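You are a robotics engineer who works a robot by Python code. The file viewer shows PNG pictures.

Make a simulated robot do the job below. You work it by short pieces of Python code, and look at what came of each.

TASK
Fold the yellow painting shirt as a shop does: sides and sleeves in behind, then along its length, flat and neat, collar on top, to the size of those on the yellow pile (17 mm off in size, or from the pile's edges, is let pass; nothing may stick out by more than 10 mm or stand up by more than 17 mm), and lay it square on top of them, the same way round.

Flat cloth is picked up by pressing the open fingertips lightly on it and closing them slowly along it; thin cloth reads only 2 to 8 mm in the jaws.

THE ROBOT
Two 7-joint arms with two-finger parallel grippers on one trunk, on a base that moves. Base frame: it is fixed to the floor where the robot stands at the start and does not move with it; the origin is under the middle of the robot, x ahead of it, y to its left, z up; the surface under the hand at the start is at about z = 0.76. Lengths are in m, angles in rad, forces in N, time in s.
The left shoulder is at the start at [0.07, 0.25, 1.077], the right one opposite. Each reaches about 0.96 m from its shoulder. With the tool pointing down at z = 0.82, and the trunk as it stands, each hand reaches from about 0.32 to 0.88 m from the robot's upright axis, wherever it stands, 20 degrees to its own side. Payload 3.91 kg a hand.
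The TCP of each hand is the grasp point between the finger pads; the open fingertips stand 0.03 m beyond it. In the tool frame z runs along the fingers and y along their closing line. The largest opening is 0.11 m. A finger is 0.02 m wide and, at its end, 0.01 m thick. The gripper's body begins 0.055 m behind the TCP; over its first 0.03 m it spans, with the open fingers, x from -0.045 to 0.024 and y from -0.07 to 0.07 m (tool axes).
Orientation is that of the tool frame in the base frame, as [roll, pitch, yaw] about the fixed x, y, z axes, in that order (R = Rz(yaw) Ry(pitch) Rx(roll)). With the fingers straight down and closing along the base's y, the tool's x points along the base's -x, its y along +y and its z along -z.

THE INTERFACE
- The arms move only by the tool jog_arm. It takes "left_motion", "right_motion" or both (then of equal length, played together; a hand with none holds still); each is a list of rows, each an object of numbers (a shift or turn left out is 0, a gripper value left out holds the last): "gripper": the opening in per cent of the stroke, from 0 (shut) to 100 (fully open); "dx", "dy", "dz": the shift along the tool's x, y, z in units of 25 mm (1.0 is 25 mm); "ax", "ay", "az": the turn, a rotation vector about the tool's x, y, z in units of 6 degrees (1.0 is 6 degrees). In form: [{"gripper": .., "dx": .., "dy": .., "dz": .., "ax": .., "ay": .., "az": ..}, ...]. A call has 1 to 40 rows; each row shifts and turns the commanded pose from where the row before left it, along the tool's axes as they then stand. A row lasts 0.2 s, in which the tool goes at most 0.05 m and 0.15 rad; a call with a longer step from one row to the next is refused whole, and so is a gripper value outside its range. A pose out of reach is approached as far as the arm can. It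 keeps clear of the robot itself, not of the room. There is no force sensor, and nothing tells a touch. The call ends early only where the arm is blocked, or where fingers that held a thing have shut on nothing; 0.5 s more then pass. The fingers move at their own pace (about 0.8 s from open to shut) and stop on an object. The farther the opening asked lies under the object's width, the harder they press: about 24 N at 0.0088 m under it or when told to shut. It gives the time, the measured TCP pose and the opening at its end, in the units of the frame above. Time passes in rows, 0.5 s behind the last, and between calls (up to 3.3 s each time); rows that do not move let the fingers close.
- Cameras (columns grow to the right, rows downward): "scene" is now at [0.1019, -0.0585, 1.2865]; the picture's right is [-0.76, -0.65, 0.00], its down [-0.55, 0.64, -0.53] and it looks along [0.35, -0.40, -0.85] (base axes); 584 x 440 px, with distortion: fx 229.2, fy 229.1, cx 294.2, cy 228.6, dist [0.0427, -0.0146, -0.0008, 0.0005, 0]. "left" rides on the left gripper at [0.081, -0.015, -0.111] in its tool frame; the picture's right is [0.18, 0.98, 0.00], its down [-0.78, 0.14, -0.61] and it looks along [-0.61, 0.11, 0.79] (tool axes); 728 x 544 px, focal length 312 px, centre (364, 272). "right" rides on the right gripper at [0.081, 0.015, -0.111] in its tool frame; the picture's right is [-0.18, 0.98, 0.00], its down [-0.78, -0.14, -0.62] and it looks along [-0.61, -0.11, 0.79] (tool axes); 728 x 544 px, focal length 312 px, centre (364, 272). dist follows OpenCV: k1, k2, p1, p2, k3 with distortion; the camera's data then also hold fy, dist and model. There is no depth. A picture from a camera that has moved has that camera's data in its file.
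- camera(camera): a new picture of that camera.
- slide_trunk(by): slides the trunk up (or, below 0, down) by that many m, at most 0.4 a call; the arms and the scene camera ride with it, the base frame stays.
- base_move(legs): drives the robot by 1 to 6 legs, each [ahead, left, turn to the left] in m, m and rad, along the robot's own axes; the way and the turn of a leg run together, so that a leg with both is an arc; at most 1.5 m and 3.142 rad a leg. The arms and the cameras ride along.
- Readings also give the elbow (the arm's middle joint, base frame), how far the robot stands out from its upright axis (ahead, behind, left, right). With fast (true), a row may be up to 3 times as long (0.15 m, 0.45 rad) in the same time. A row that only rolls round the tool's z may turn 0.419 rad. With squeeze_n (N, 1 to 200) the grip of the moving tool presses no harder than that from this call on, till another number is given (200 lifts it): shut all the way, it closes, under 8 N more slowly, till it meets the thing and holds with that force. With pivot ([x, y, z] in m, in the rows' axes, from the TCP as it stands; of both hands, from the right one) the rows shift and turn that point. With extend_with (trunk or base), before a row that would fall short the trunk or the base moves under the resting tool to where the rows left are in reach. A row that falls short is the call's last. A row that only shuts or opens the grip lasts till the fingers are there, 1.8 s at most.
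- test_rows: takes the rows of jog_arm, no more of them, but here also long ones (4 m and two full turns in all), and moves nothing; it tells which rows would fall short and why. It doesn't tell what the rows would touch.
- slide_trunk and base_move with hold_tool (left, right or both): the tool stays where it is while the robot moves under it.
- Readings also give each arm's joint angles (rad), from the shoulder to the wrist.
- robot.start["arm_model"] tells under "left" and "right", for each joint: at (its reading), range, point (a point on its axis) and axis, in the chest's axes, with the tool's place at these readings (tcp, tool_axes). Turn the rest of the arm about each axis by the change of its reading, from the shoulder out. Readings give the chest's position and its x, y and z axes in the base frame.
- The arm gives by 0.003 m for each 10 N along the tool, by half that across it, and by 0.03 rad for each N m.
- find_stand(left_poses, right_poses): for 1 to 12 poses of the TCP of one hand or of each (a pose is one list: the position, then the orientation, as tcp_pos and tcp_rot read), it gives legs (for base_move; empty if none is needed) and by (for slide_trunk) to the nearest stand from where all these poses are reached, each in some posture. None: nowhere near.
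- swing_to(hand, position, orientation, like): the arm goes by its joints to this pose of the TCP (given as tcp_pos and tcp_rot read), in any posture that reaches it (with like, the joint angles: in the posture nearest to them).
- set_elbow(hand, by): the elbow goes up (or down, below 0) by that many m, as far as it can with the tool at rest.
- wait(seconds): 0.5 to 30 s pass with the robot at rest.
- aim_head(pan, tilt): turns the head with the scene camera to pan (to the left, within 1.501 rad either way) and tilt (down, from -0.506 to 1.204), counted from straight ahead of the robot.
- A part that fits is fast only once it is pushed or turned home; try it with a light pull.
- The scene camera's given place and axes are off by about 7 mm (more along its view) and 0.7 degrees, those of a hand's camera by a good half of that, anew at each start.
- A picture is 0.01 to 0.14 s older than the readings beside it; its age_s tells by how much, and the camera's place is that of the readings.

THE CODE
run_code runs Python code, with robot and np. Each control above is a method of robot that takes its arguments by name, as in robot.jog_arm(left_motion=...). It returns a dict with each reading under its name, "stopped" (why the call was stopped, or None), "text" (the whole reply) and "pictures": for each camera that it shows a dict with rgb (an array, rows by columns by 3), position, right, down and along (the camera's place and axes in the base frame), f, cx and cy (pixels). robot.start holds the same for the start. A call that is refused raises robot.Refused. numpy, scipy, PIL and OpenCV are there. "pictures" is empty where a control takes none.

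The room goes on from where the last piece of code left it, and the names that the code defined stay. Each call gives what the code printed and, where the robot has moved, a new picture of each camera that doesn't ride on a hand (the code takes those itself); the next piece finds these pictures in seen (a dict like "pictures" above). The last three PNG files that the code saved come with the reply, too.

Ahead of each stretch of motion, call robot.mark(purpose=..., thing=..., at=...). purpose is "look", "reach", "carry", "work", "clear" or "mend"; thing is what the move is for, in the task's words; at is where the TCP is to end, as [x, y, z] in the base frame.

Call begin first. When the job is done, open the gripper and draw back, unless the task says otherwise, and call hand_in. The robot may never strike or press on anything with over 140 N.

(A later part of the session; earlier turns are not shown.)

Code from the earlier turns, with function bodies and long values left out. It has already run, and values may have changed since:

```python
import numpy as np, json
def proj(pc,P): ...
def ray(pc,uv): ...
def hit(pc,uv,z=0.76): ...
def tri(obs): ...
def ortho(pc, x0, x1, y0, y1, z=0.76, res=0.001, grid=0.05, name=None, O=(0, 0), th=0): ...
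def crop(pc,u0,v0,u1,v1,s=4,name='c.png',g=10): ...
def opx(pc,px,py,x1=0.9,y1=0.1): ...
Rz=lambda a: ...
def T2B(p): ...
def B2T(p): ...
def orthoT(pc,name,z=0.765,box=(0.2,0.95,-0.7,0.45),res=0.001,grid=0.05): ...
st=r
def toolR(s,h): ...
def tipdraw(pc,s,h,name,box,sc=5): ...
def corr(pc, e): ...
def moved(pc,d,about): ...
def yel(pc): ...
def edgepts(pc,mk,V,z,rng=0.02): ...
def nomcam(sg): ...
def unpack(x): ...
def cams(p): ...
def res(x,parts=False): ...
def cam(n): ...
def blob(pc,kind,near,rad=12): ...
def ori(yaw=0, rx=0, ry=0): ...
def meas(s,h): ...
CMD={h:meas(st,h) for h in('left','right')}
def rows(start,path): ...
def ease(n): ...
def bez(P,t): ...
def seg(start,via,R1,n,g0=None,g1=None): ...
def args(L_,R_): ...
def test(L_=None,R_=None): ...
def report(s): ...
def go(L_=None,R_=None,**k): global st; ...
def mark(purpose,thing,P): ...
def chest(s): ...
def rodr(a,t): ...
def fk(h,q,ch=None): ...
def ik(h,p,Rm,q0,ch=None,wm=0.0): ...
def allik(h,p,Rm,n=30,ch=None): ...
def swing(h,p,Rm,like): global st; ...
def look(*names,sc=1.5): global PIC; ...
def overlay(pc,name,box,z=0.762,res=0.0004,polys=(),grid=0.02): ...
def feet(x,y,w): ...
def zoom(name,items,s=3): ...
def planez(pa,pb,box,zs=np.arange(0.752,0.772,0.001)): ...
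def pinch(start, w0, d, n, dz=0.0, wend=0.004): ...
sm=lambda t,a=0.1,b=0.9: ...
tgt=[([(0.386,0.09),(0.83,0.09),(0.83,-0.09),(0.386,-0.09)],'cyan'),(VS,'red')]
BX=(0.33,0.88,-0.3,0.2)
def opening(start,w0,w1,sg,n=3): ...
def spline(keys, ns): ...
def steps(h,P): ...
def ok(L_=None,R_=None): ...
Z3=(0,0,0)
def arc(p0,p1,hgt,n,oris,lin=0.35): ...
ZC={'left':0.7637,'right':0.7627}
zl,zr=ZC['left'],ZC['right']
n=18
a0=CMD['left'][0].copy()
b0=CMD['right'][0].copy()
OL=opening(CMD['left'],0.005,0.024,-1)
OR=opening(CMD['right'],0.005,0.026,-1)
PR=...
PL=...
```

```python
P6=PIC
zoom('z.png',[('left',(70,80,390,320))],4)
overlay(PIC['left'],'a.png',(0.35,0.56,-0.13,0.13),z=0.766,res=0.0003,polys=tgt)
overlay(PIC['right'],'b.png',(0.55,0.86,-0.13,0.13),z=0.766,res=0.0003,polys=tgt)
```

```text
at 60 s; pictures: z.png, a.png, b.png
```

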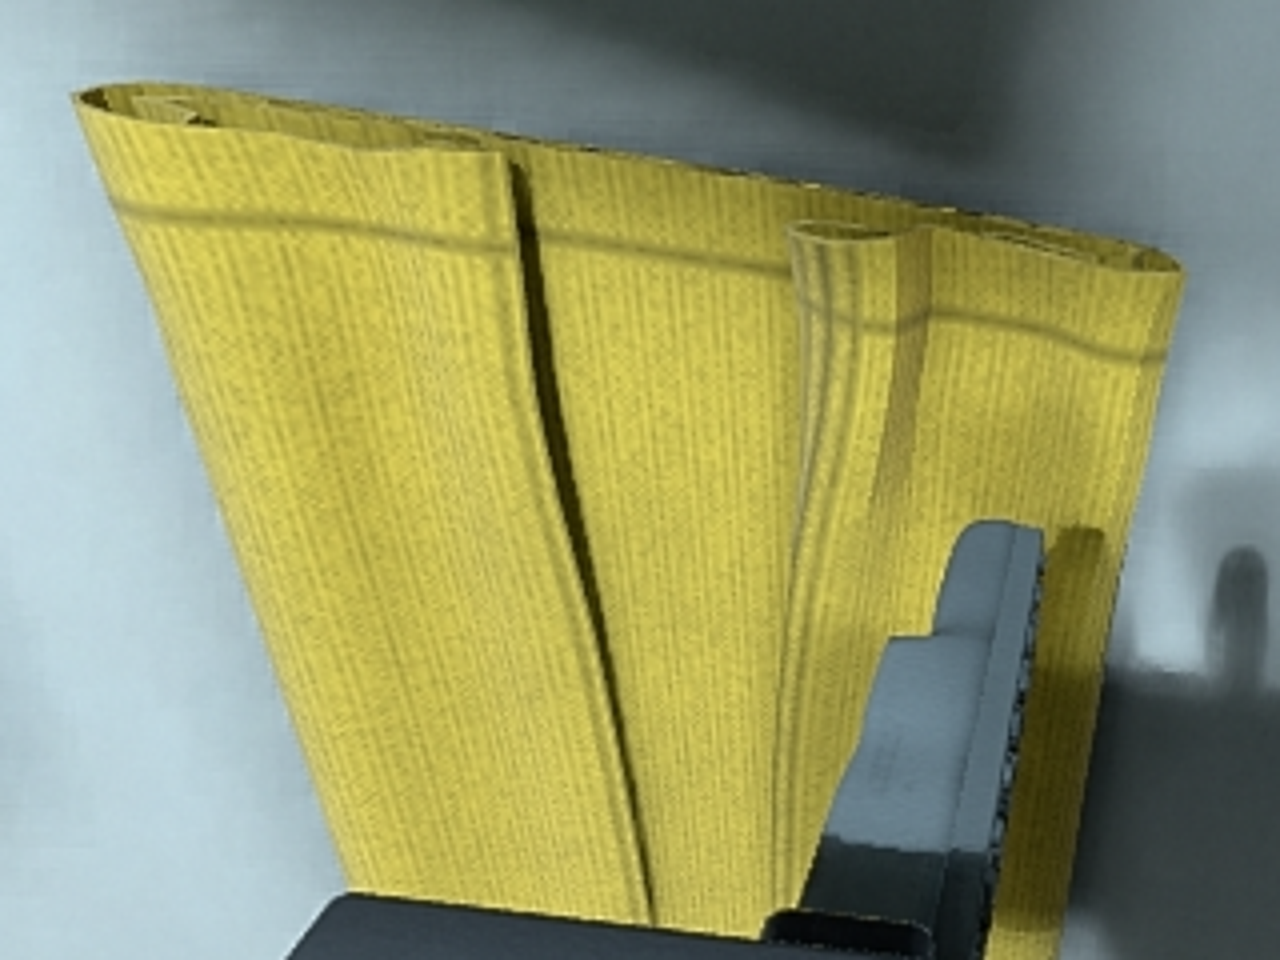

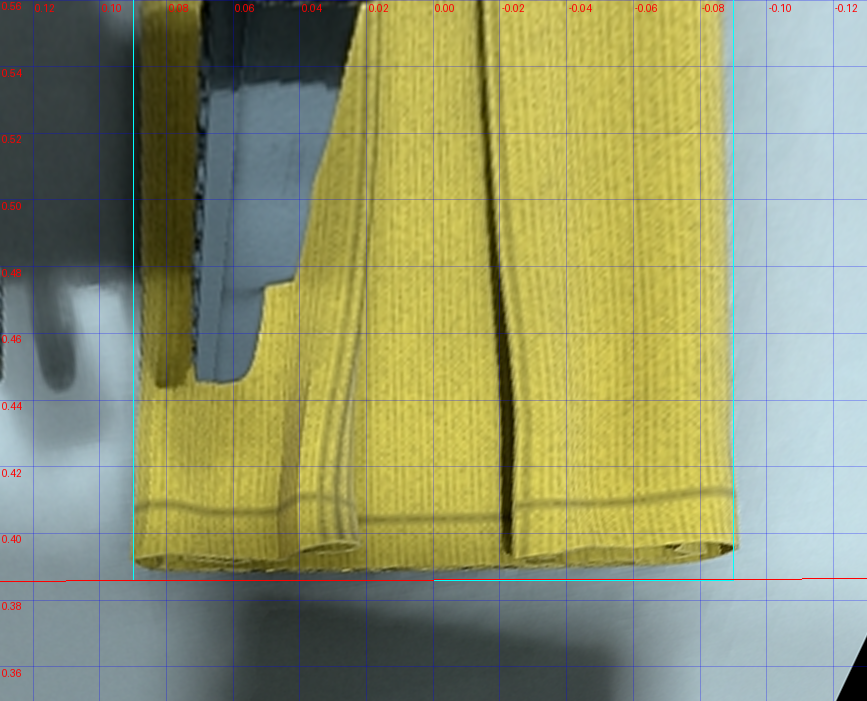

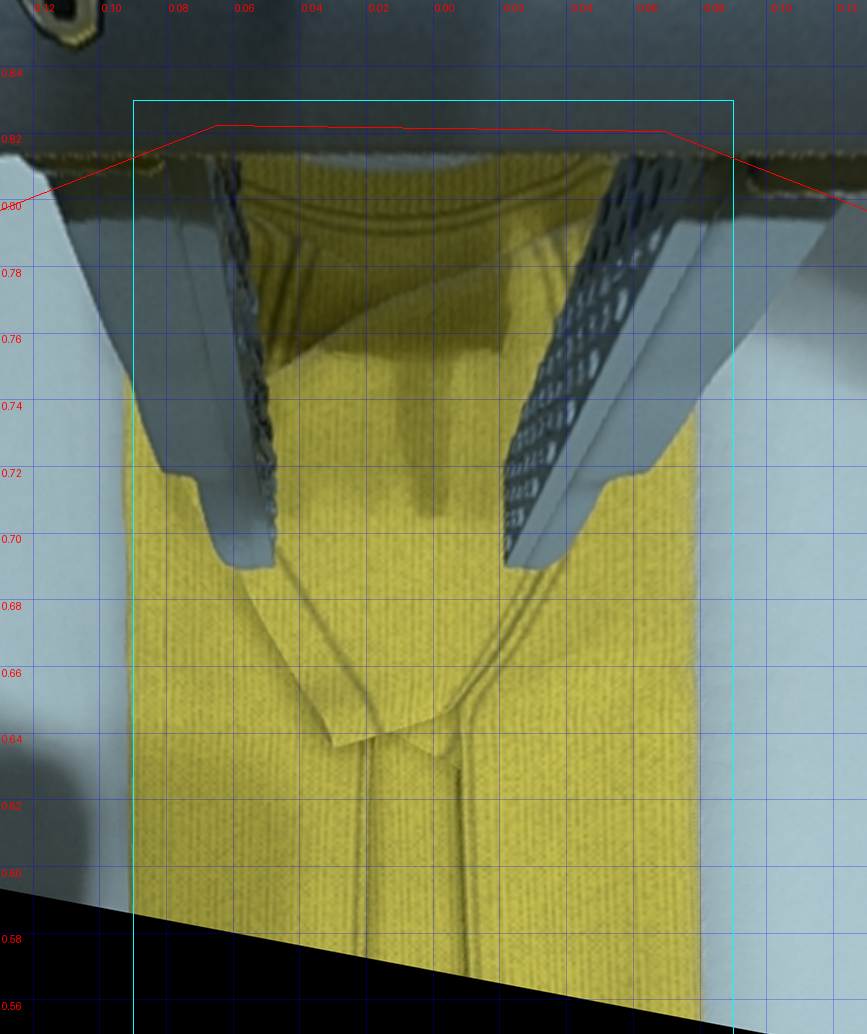

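```python
def pair(x,z,lean,ry=0,yc=0.0,hw=0.068): return (np.array([x,yc+hw,z]),ori(90,-lean,ry),0.035),(np.array([x,yc-hw,z]),ori(90,lean,ry),0.035)
def tt(PL,PR): return robot.test_rows(**args(PL,PR))['text']
for lean in(0,4,8,12):
    a,b=pair(0.41,0.80,lean); a2,b2=pair(0.41,0.766,lean)
    PL=[((0.41,0.14,0.86),ori(45,-lean),0.035),((0.41,0.14,0.86),a[1],0.035),a,a2]
    PR=[((0.60,-0.16,0.86),ori(45,lean),0.035),((0.43,-0.14,0.86),b[1],0.035),b,b2]
    print(lean,tt(PL,PR))
    for x,z,ry in((0.5,0.9,0),(0.6,0.92,5),(0.7,0.87,15),(0.725,0.785,20),(0.775,0.785,20),(0.78,0.78,0),(0.83,0.78,0)):
        a,b=pair(x,z,lean,ry); PL.append(a); PR.append(b)
    print('   ',tt(PL,PR))
print(ori(90,0,20)[:,2])
```

```text
0 every row is in reach
    left hand would fall short: row 9, 11 (row 9: the arm is stretched; short by 0.025 m and 0.0 rad; the last pose is in reach with the trunk moved by -0.05 m; with extend_with the robot looks for a place from which the rows are in reach)
right hand would fall short: row 9, 10, 11 (row 9: the arm is stretched; short by 0.029 m and 0.0 rad; no clear posture reaches the last pose from here; it does with the base 0.1 m ahead and 0.0 to the left; it does with the tool turned by [-0.192, -0.489, 0.0] rad about the base axes; with extend_with the robot looks for a place from which the rows are in reach)
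4 every row is in reach
    left hand would fall short: row 9 (row 9: the arm is stretched; short by 0.021 m and 0.0 rad; another posture of the arm reaches the last pose; with extend_with the robot looks for a place from which the rows are in reach)
right hand would fall short: row 9, 11 (row 9: the arm is stretched; short by 0.025 m and 0.0 rad; the last pose is in reach with the trunk moved by -0.05 m; with extend_with the robot looks for a place from which the rows are in reach)
8 every row is in reach
    left hand would fall short: row 9 (row 9: joint 4 at its end (1 is at the shoulder); short by 0.018 m and 0.0 rad; another posture of the arm reaches the last pose; with extend_with the robot looks for a place from which the rows are in reach)
right hand would fall short: row 9 (row 9: the arm is stretched; short by 0.022 m and 0.0 rad; the last pose is in reach with the trunk moved by -0.05 m; with extend_with the robot looks for a place from which the rows are in reach)
12 every row is in reach
    left hand would fall short: row 9 (row 9: the arm is stretched; short by 0.014 m and 0.0 rad; another posture of the arm reaches the last pose; with extend_with the robot looks for a place from which the rows are in reach)
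right hand would fall short: row 9 (row 9: joint 4 at its end (1 is at the shoulder); short by 0.019 m and 0.0 rad; another posture of the arm reaches the last pose; with extend_with the robot looks for a place from which the rows are in reach)
[-0.342   0.     -0.9397]
at 60 s; pictures: scene
```

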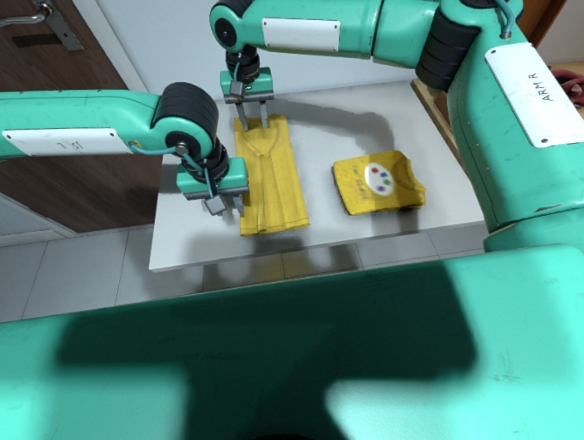

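```python
import itertools
def boxpts(lo,hi,n=5): return np.array(list(itertools.product(*[np.linspace(a,b,n) for a,b in zip(lo,hi)])))
def handpts(h,p,Rm,w=0.04):
    sg=-1 if h=='left' else 1
    P=np.r_[boxpts((-.045,-.07,-.125),(.03,.07,-.055),8),boxpts((-.01,-w/2-.02,-.055),(.01,w/2+.02,.03)),boxpts((.065,sg*.015-.025,-.15),(.115,sg*.015+.025,-.095),6),boxpts((-.047,-.047,-.23),(.047,.047,-.125),7)]
    return (np.asarray(p)-0.03*Rm[:,2])+P@Rm.T
from scipy.spatial import cKDTree
def gap(PL,PR): return round(min(cKDTree(handpts('left',a[0],a[1])).query(handpts('right',b[0],b[1]))[0].min() for a,b in zip(PL,PR)),3)
LE=9
PL=spline([(CMD['left'][0],Z3,0.036),((0.413,0.082,0.845),(65,-LE,0),0.036),((0.415,0.068,0.80),(90,-LE,0),0.036)],[10,6])
PR=spline([(CMD['right'][0],Z3,0.04),((0.48,-0.085,0.85),(65,LE,0),0.036),((0.410,-0.067,0.80),(90,LE,0),0.036)],[10,6])
print(gap(PL,PR))
def feetx(x,y,w): return [([(x+s*w/2,y-.01),(x+s*w/2,y+.01),(x+s*(w/2+.01),y+.01),(x+s*(w/2+.01),y-.01)],'magenta') for s in(-1,1)]
if ok(PL,PR) and gap(PL,PR)>0.012:
    mark('reach','hem of the yellow painting shirt',PR); go(PL,PR); look('left'); P7=PIC
    pl,pr=meas(st,'left')[0],meas(st,'right')[0]
    overlay(PIC['left'],'a.png',(0.33,0.6,-0.13,0.13),z=0.766,res=0.0003,polys=tgt+feetx(pl[0],pl[1],0.036))
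    overlay(PIC['right'],'b.png',(0.33,0.6,-0.13,0.13),z=0.765,res=0.0003,polys=tgt+feetx(pr[0],pr[1],0.036))
```

```text
0.018
[(np.float64(0.01), np.float64(0.139)), (np.float64(0.029), np.float64(0.139))] every row is in reach
left tip [0.4145 0.069  0.8005] err mm [-0.5  1.   0.5] rot err deg [0.   0.09 0.05] grip 0.0343 elbow [0.41 0.47 1.03] q [1.41, 0.639, -1.592, 2.25, -1.754, 1.405, 0.056]
right tip [ 0.4102 -0.067   0.8003] err mm [ 0.2 -0.   0.3] rot err deg [-0.    0.2   0.09] grip 0.0374 elbow [ 0.41 -0.47  1.07] q [1.553, 0.63, -1.744, 2.253, 1.435, -1.281, 0.049]
t 64.0 stopped None chest [-0.1165, -0.1697, 1.0798]
at 64 s; pictures: scene, left.png, a.png, b.png
```

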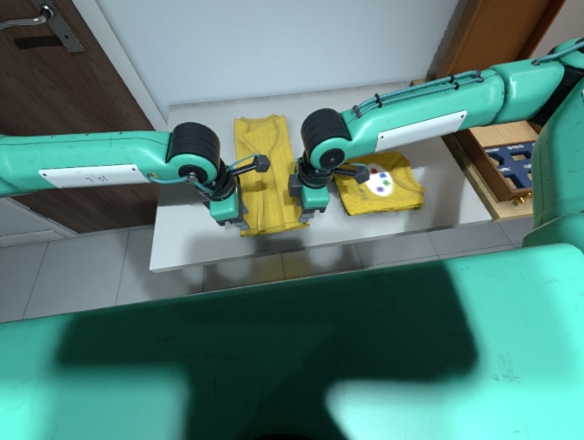

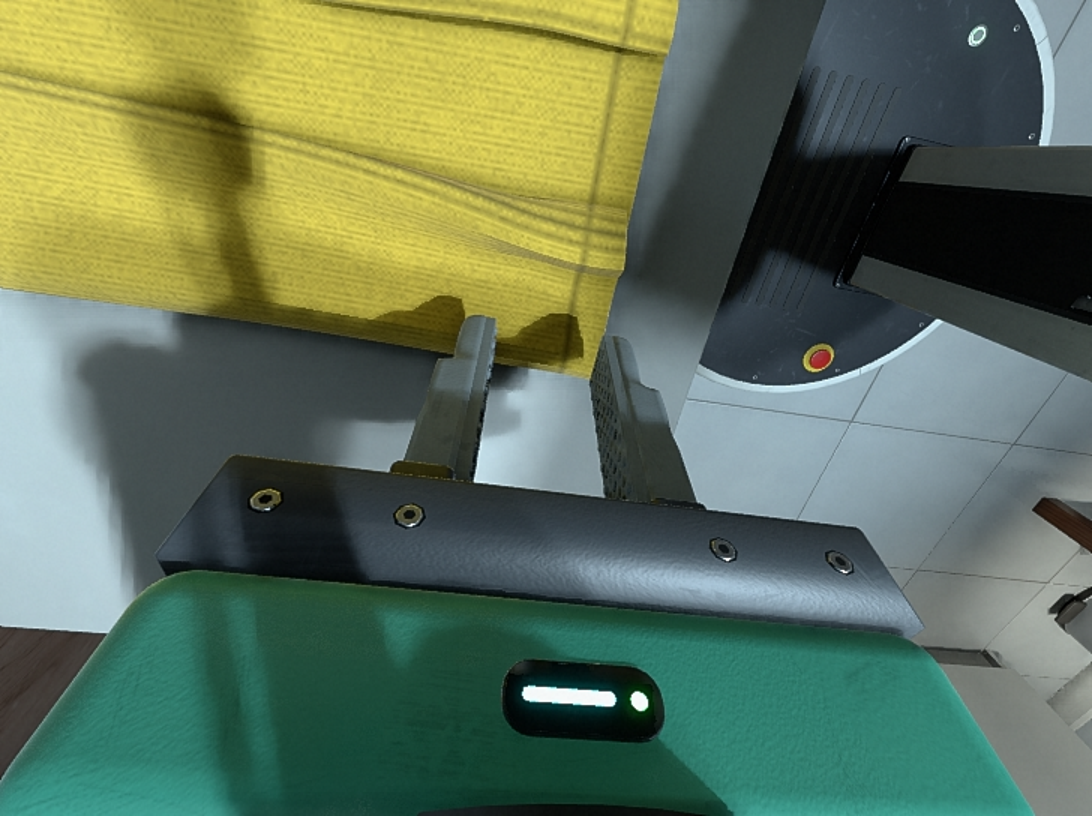

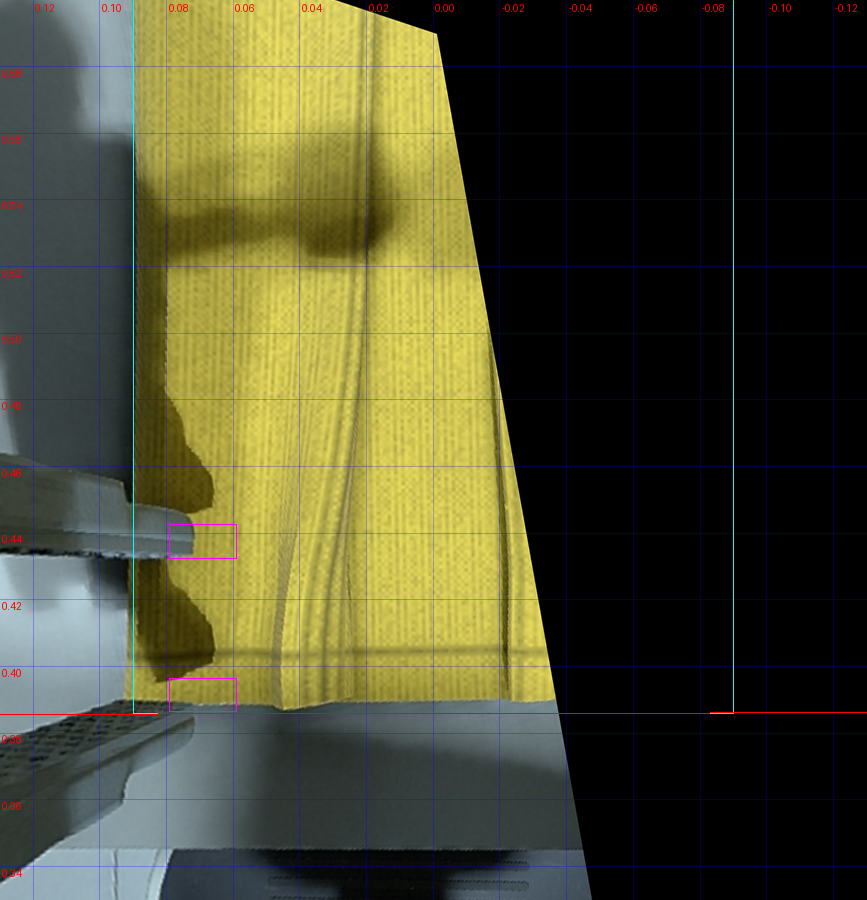

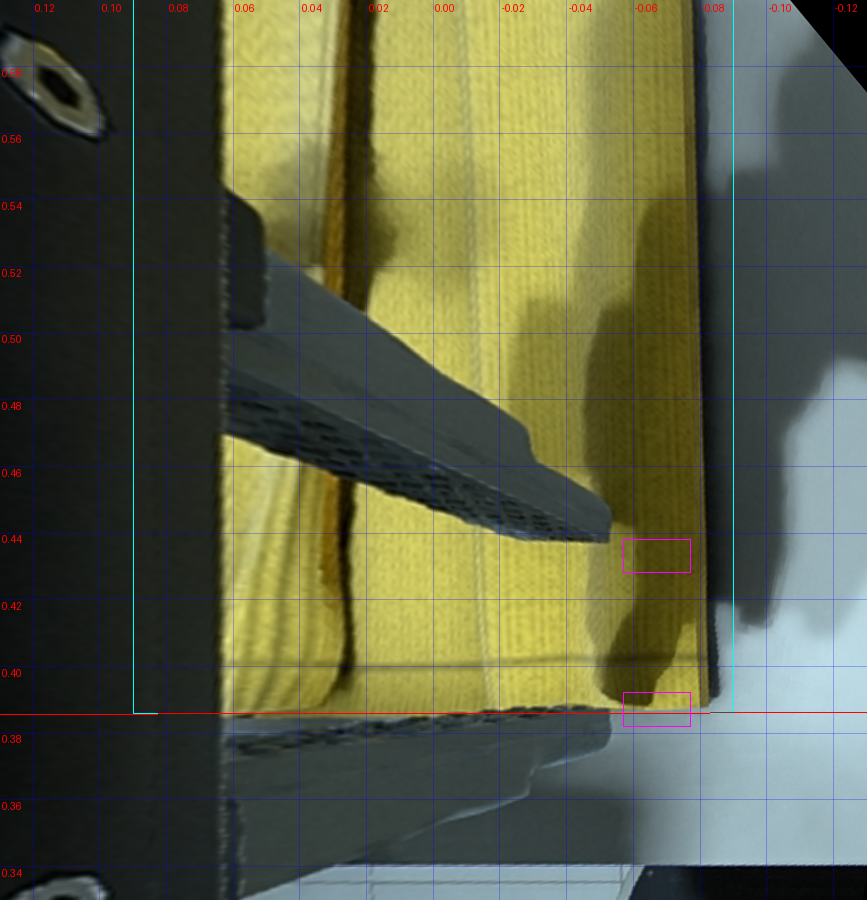

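```python
overlay(P7['scene'],'a.png',(0.6,0.88,-0.16,0.16),z=0.764,res=0.0004,polys=tgt)
PL=seg(CMD['left'],[(0.4175,0.068,0.785),(0.4175,0.068,0.7650)],ori(90,-LE),5)
PR=seg(CMD['right'],[(0.415,-0.0645,0.785),(0.415,-0.0645,0.7635)],ori(90,LE),5)
mark('reach','hem of the yellow painting shirt',PR); go(PL,PR)
look(); zoom('z.png',[('left',(240,110,490,350)),('right',(240,110,490,350))])
```

```text
left tip [0.4164 0.0689 0.7672] err mm [-1.1  0.9  2.2] rot err deg [0.   0.03 0.06] grip 0.0343 elbow [0.41 0.47 1.01] q [1.353, 0.637, -1.632, 2.222, -1.834, 1.37, 0.038]
right tip [ 0.4154 -0.0644  0.7662] err mm [0.4 0.1 2.7] rot err deg [-0.    0.03  0.13] grip 0.036 elbow [ 0.41 -0.46  1.05] q [1.492, 0.616, -1.782, 2.215, 1.354, -1.25, 0.038]
t 65.6 stopped None chest [-0.1173, -0.1698, 1.08]
at 66 s; pictures: scene, a.png, z.png
```

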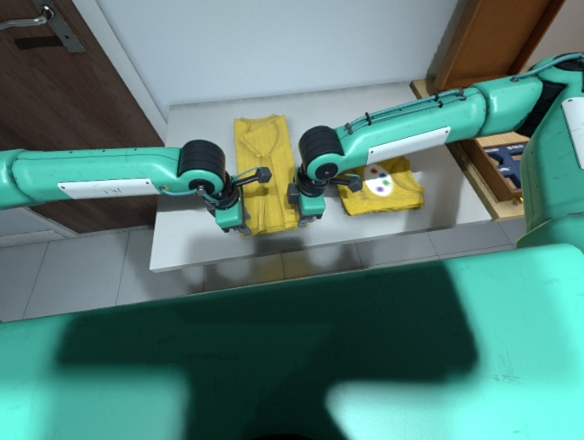

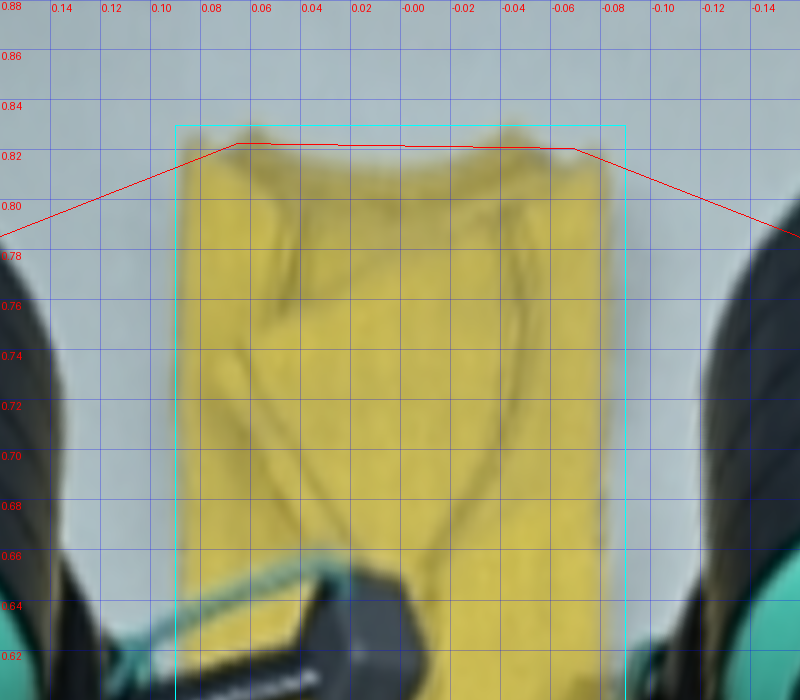

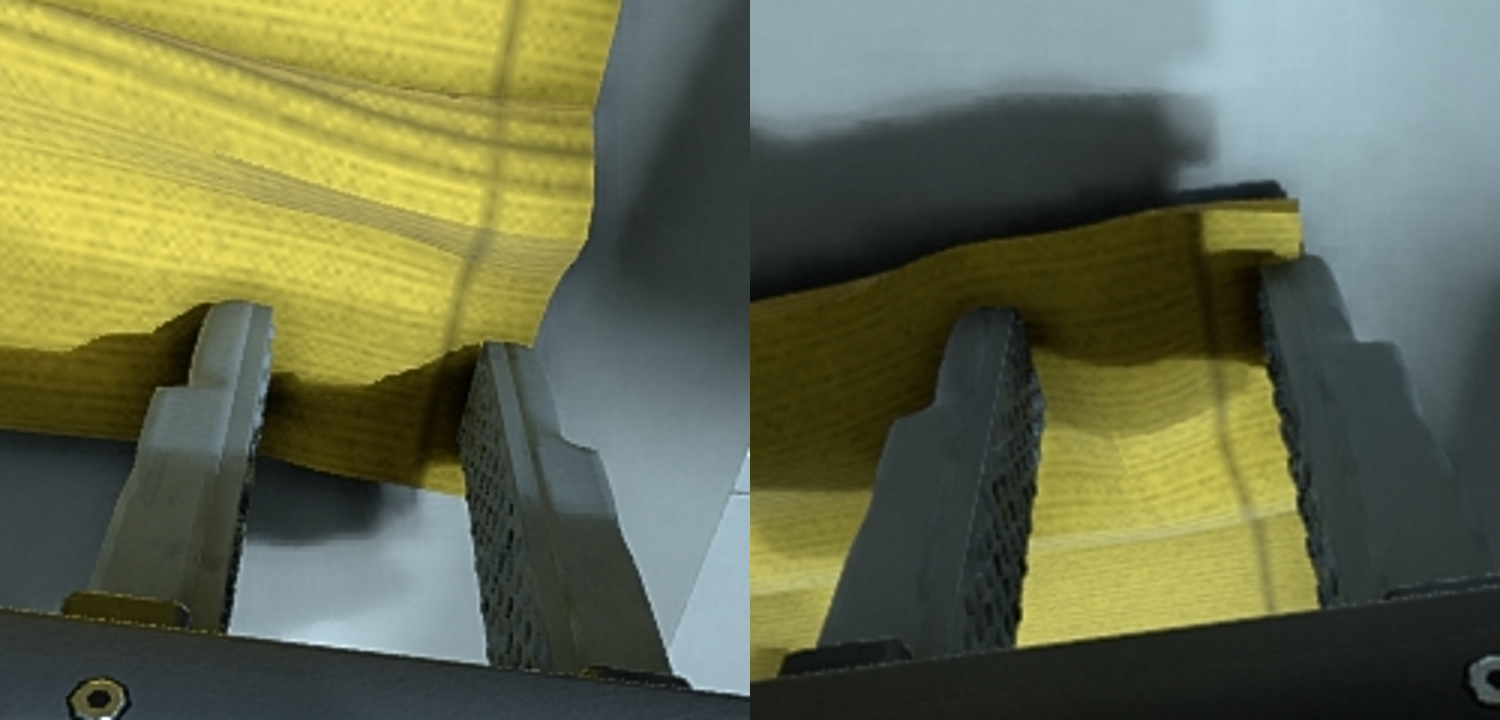

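```python
PL=pinch(CMD['left'],0.036,(-1,0,0),6,-0.0005,0.008)[1:-1]; PR=pinch(CMD['right'],0.036,(-1,0,0),6,0.0,0.008)[1:-1]
mark('work','pinch the hem of the yellow painting shirt',PR); go(PL,PR)
look(); zoom('z.png',[('left',(240,60,490,350)),('right',(240,60,490,350))])
overlay(PIC['scene'],'a.png',(0.33,0.88,-0.2,0.2),z=0.764,res=0.0006,polys=tgt)
```

```text
left tip [0.4033 0.069  0.7671] err mm [-0.2  1.   2.6] rot err deg [-0.28 -0.26 -0.12] grip 0.0035 elbow [0.41 0.47 1.01] q [1.346, 0.639, -1.635, 2.26, -1.857, 1.374, 0.075]
right tip [ 0.4026 -0.0642  0.7664] err mm [1.6 0.3 2.9] rot err deg [-0.18 -0.09  0.22] grip 0.007 elbow [ 0.41 -0.46  1.05] q [1.489, 0.614, -1.784, 2.25, 1.337, -1.258, 0.075]
t 67.7 stopped None chest [-0.1171, -0.1697, 1.0798]
at 68 s; pictures: scene, z.png, a.png
```

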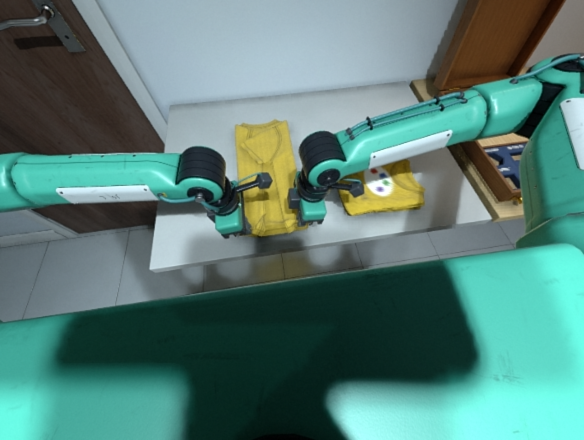

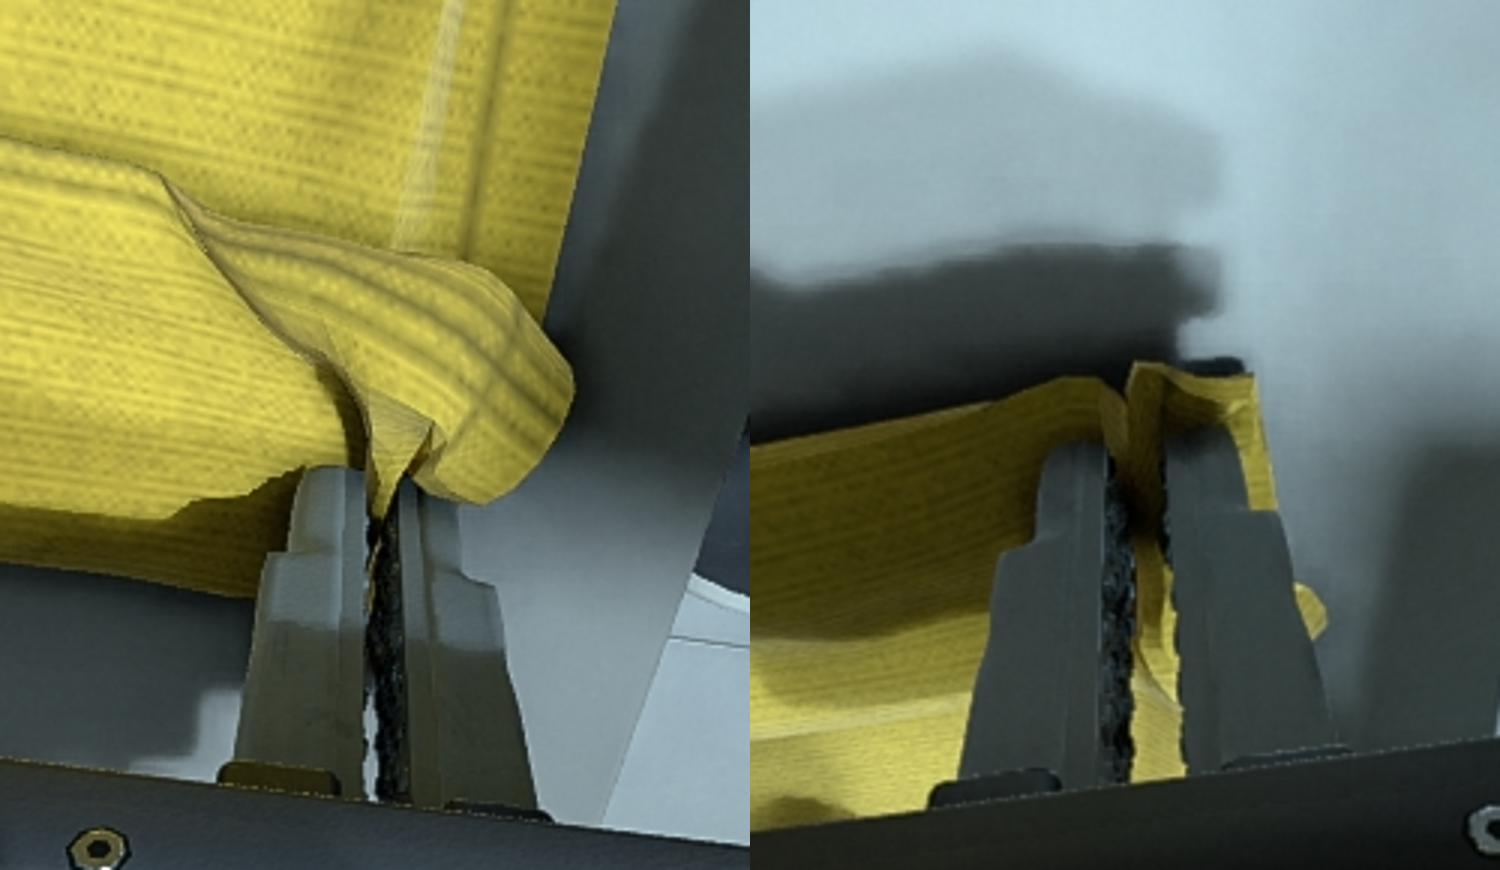

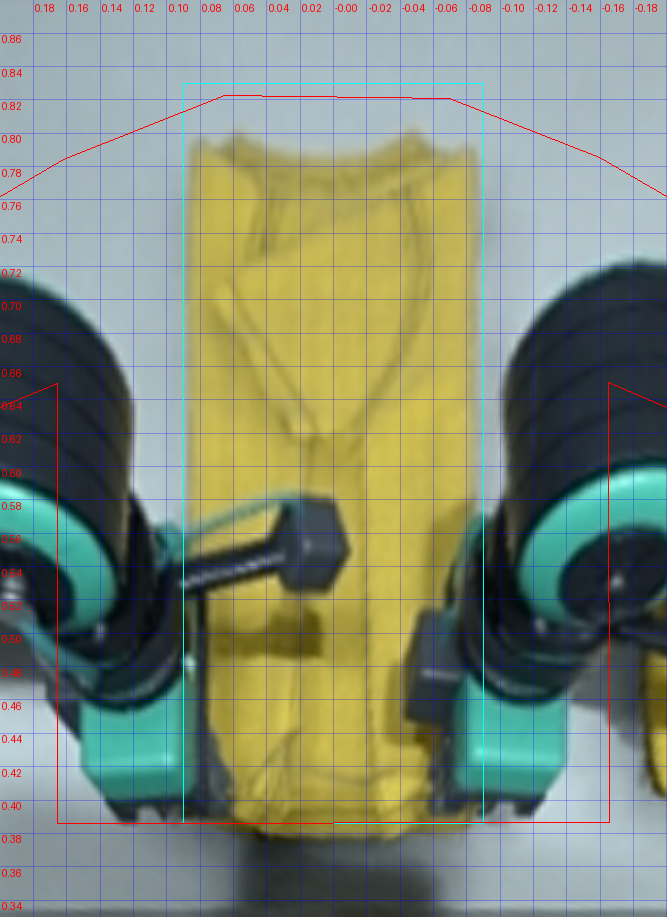

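```python
a0=meas(st,'left')[0]; b0=meas(st,'right')[0]
xl,xr=CMD['left'][0][0],CMD['right'][0][0]
def both(keys,ns,yl=0.068,yr=-0.0645):
    # keys: (dx from the pinch, height over the touch, lean about y, grip)
    L_=spline([((xl+d,yl,0.767+h),(90,-LE,ry),g) for d,h,ry,g in keys],ns); R_=spline([((xr+d,yr,0.766+h),(90,LE,ry),g) for d,h,ry,g in keys],ns)
    return L_,R_
keys=[(0,0.0,0,None),(-0.026,0.02,0,None),(-0.024,0.06,0,None),(0.016,0.115,5,None),(0.075,0.147,12,None),(0.135,0.155,20,None)]
PL,PR=both(keys,[3,3,4,4,4])
print(gap(PL,PR))
if ok(PL,PR):
    mark('work','fold the hem up to the shoulders',PR); go(PL,PR); look('left','right')
    overlay(PIC['scene'],'a.png',(0.33,0.88,-0.2,0.2),z=0.764,res=0.0006,polys=tgt)
```

```text
0.015
[(np.float64(0.019), np.float64(0.037)), (np.float64(0.019), np.float64(0.037))] every row is in reach
left tip [0.5375 0.0688 0.9217] err mm [-1.   0.8 -0.3] rot err deg [ 0.16 -0.25 -0.08] grip 0.0035 elbow [0.44 0.43 1.07] q [1.555, 0.511, -1.408, 1.658, -1.196, 1.707, -0.332]
right tip [ 0.5361 -0.0643  0.9208] err mm [ 0.1  0.2 -0.2] rot err deg [-0.04 -0.14 -0.07] grip 0.0066 elbow [ 0.43 -0.42  1.11] q [1.669, 0.504, -1.567, 1.648, 2.035, -1.611, -0.394]
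t 71.8 stopped None chest [-0.1155, -0.1702, 1.075]
at 72 s; pictures: scene, left.png, right.png, a.png
```

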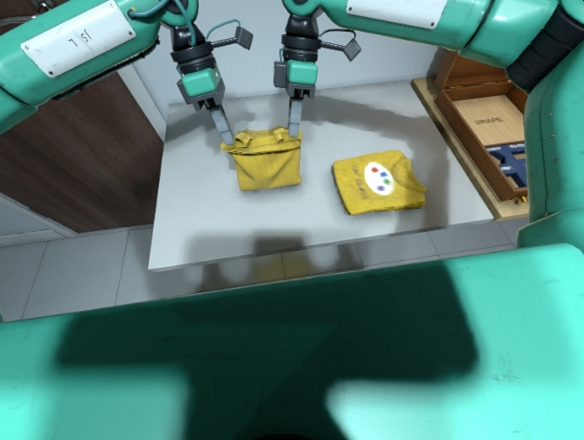

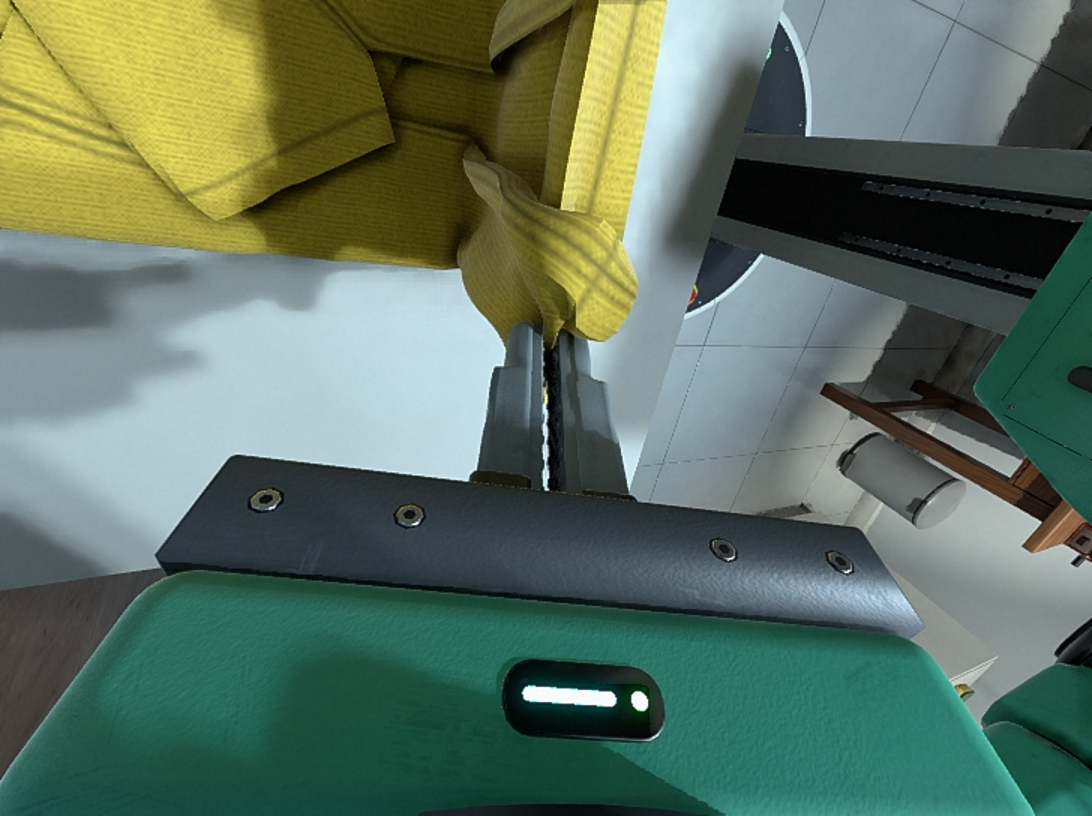

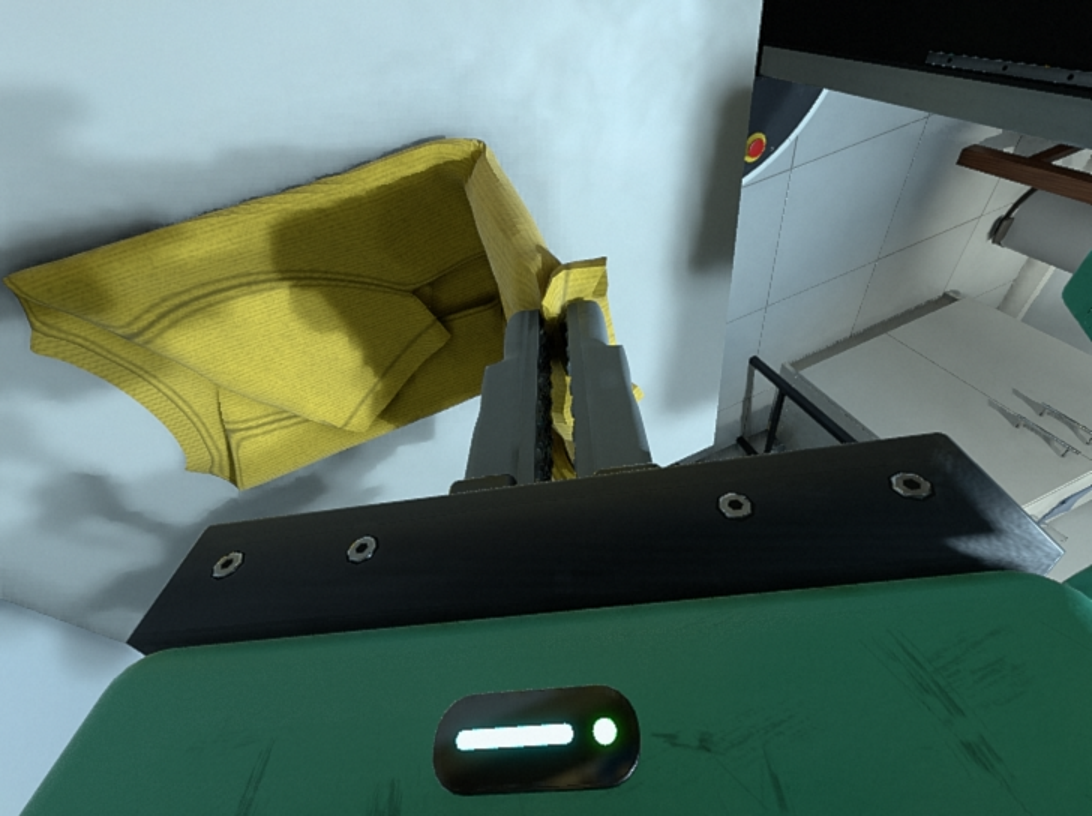

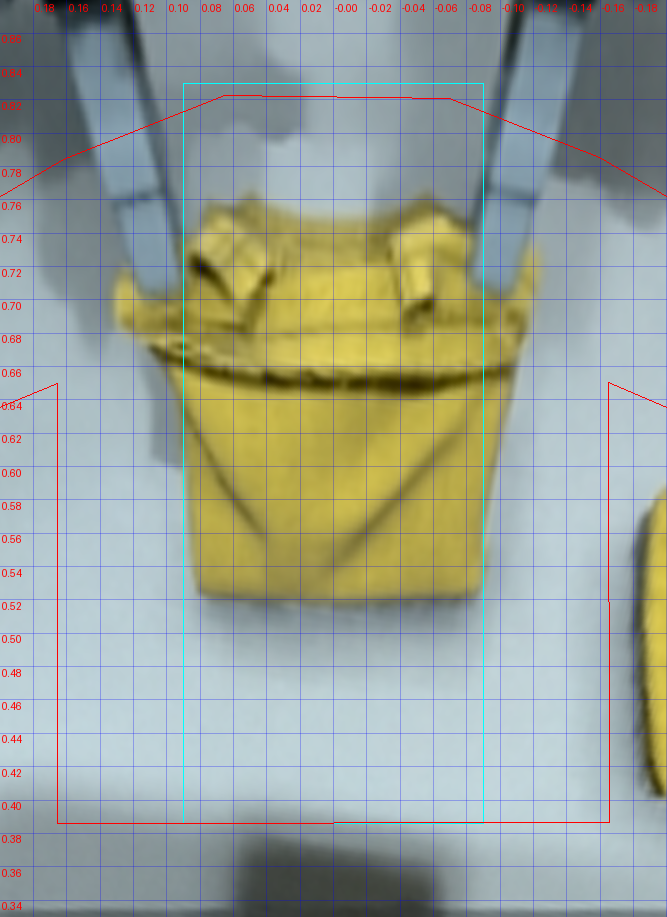

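```python
keys=[(0.135,0.155,20,None),(0.20,0.14,27,None),(0.26,0.095,33,None),(0.288,0.05,35,None),(0.295,0.022,35,None)]
PL,PR=both(keys,[4,4,3,3],yl=0.069)
print(gap(PL,PR))
if ok(PL,PR):
    mark('work','fold the hem up to the shoulders',PR); go(PL,PR); look('left','right')
    overlay(PIC['scene'],'a.png',(0.45,0.85,-0.2,0.2),z=0.766,res=0.0005,polys=tgt)
```

```text
0.017
[(np.float64(0.021), np.float64(0.032)), (np.float64(0.021), np.float64(0.032))] every row is in reach
left tip [0.6981 0.0688 0.7896] err mm [-0.4 -0.2  0.6] rot err deg [ 0.1  -0.11 -0.13] grip 0.0032 elbow [0.48 0.24 1.02] q [1.433, 0.023, -1.592, 0.443, -1.197, 1.908, -1.044]
right tip [ 0.6992 -0.064   0.788 ] err mm [3.2 0.5 0. ] rot err deg [ 0.03 -0.01 -0.08] grip 0.0066 elbow [ 0.47 -0.21  1.02] q [1.438, -0.049, -1.641, 0.323, 1.965, -1.925, -1.119]
t 76.2 stopped None chest [-0.1145, -0.1702, 1.0778]
at 76 s; pictures: scene, left.png, right.png, a.png
```

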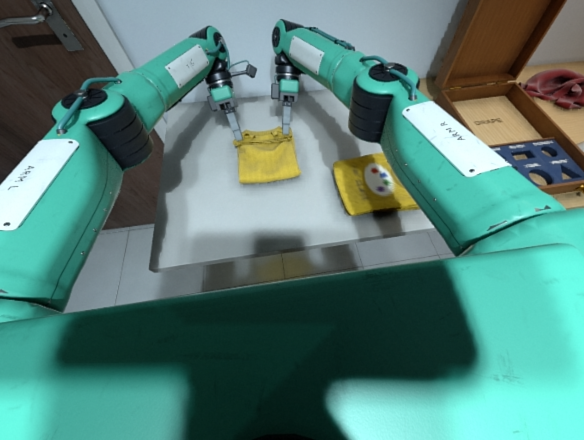

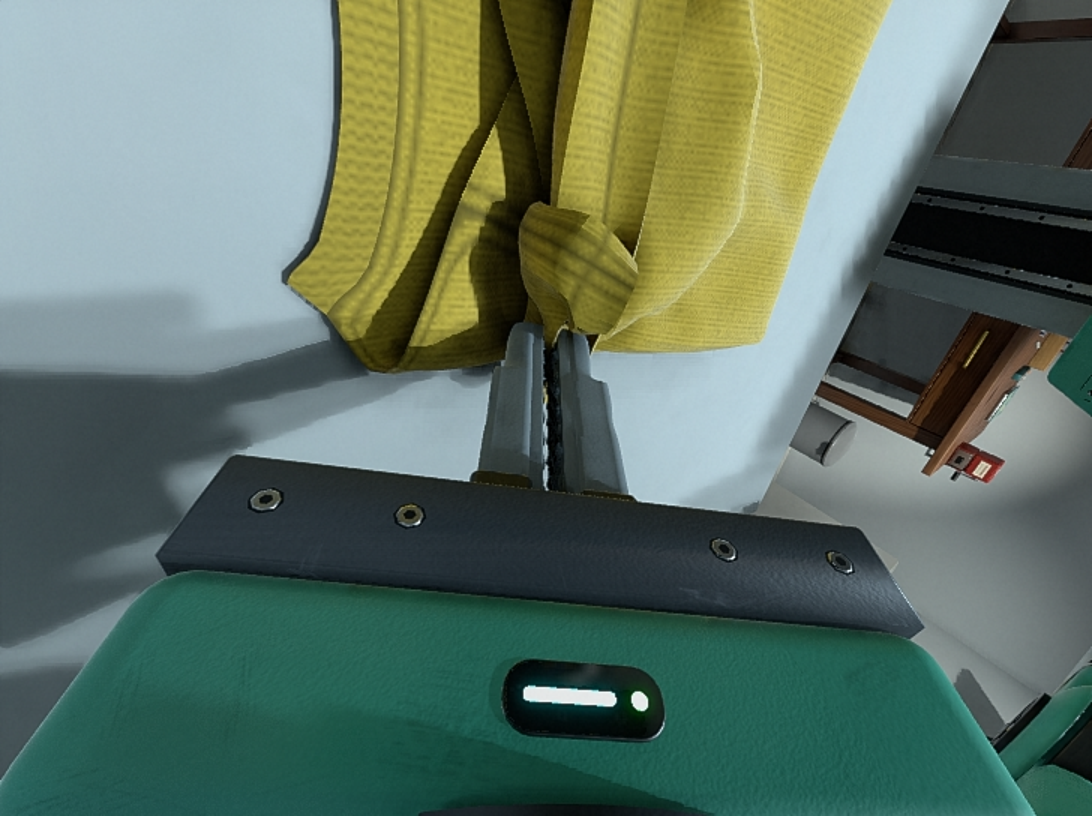

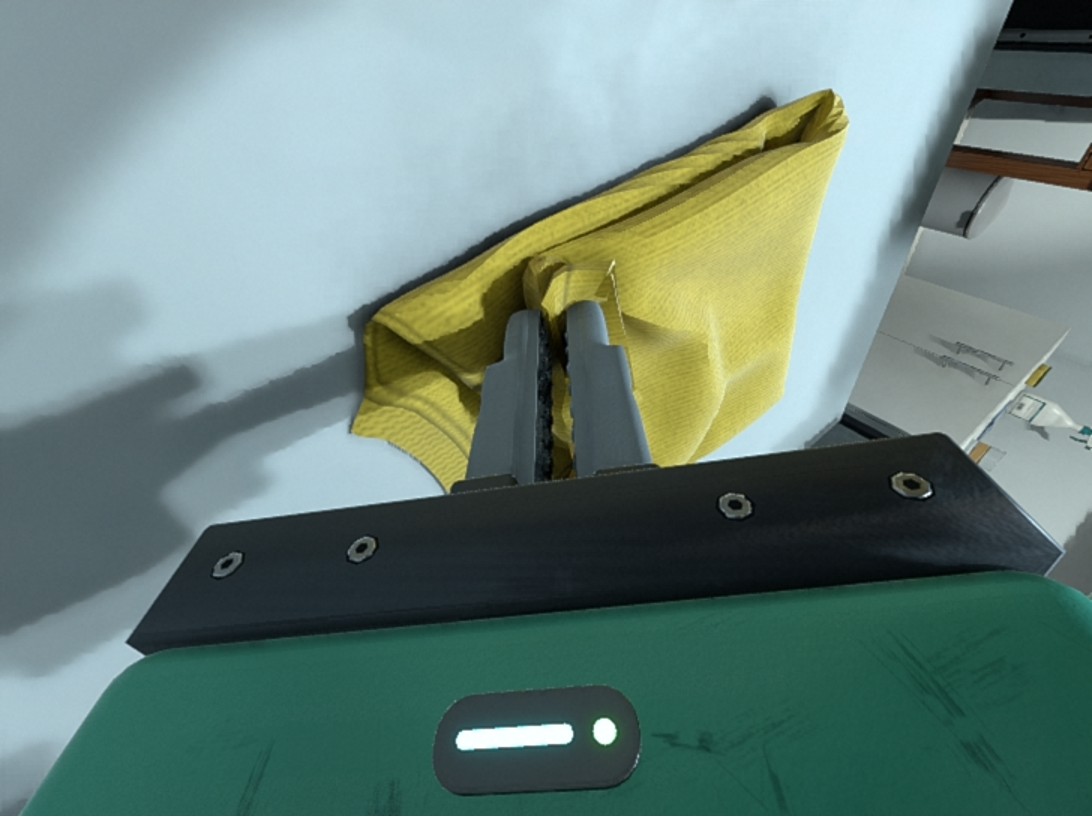

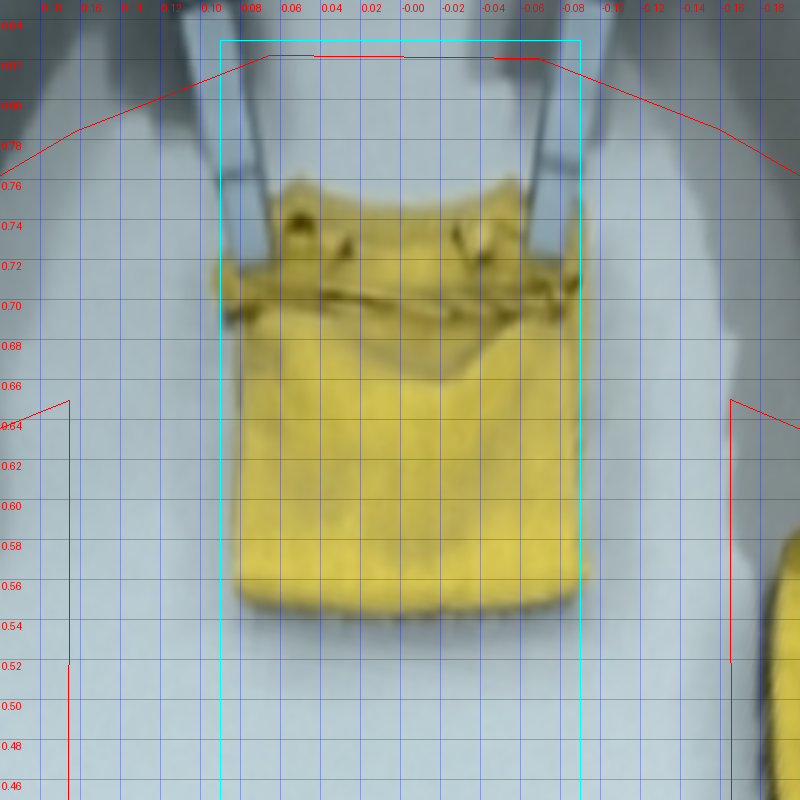

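```python
PL=opening(CMD['left'],0.004,0.028,1); PR=opening(CMD['right'],0.007,0.028,1)
mark('clear','let go of the hem',PR); go(PL,PR); look('left','right')
overlay(PIC['scene'],'a.png',(0.45,0.85,-0.2,0.2),z=0.766,res=0.0005,polys=tgt)
```

```text
left tip [0.6881 0.0695 0.7966] err mm [-0.6  0.5  0.8] rot err deg [ 0.08  0.06 -0.15] grip 0.0283 elbow [0.48 0.26 1.02] q [1.438, 0.084, -1.578, 0.576, -1.182, 1.892, -0.969]
right tip [ 0.6871 -0.0643  0.7937] err mm [-0.3  0.2 -0.3] rot err deg [-0.07  0.17  0.06] grip 0.0283 elbow [ 0.47 -0.25  1.03] q [1.445, 0.044, -1.618, 0.522, 1.981, -1.895, -1.011]
t 78.1 stopped None chest [-0.1145, -0.1704, 1.0778]
at 78 s; pictures: scene, left.png, right.png, a.png
```

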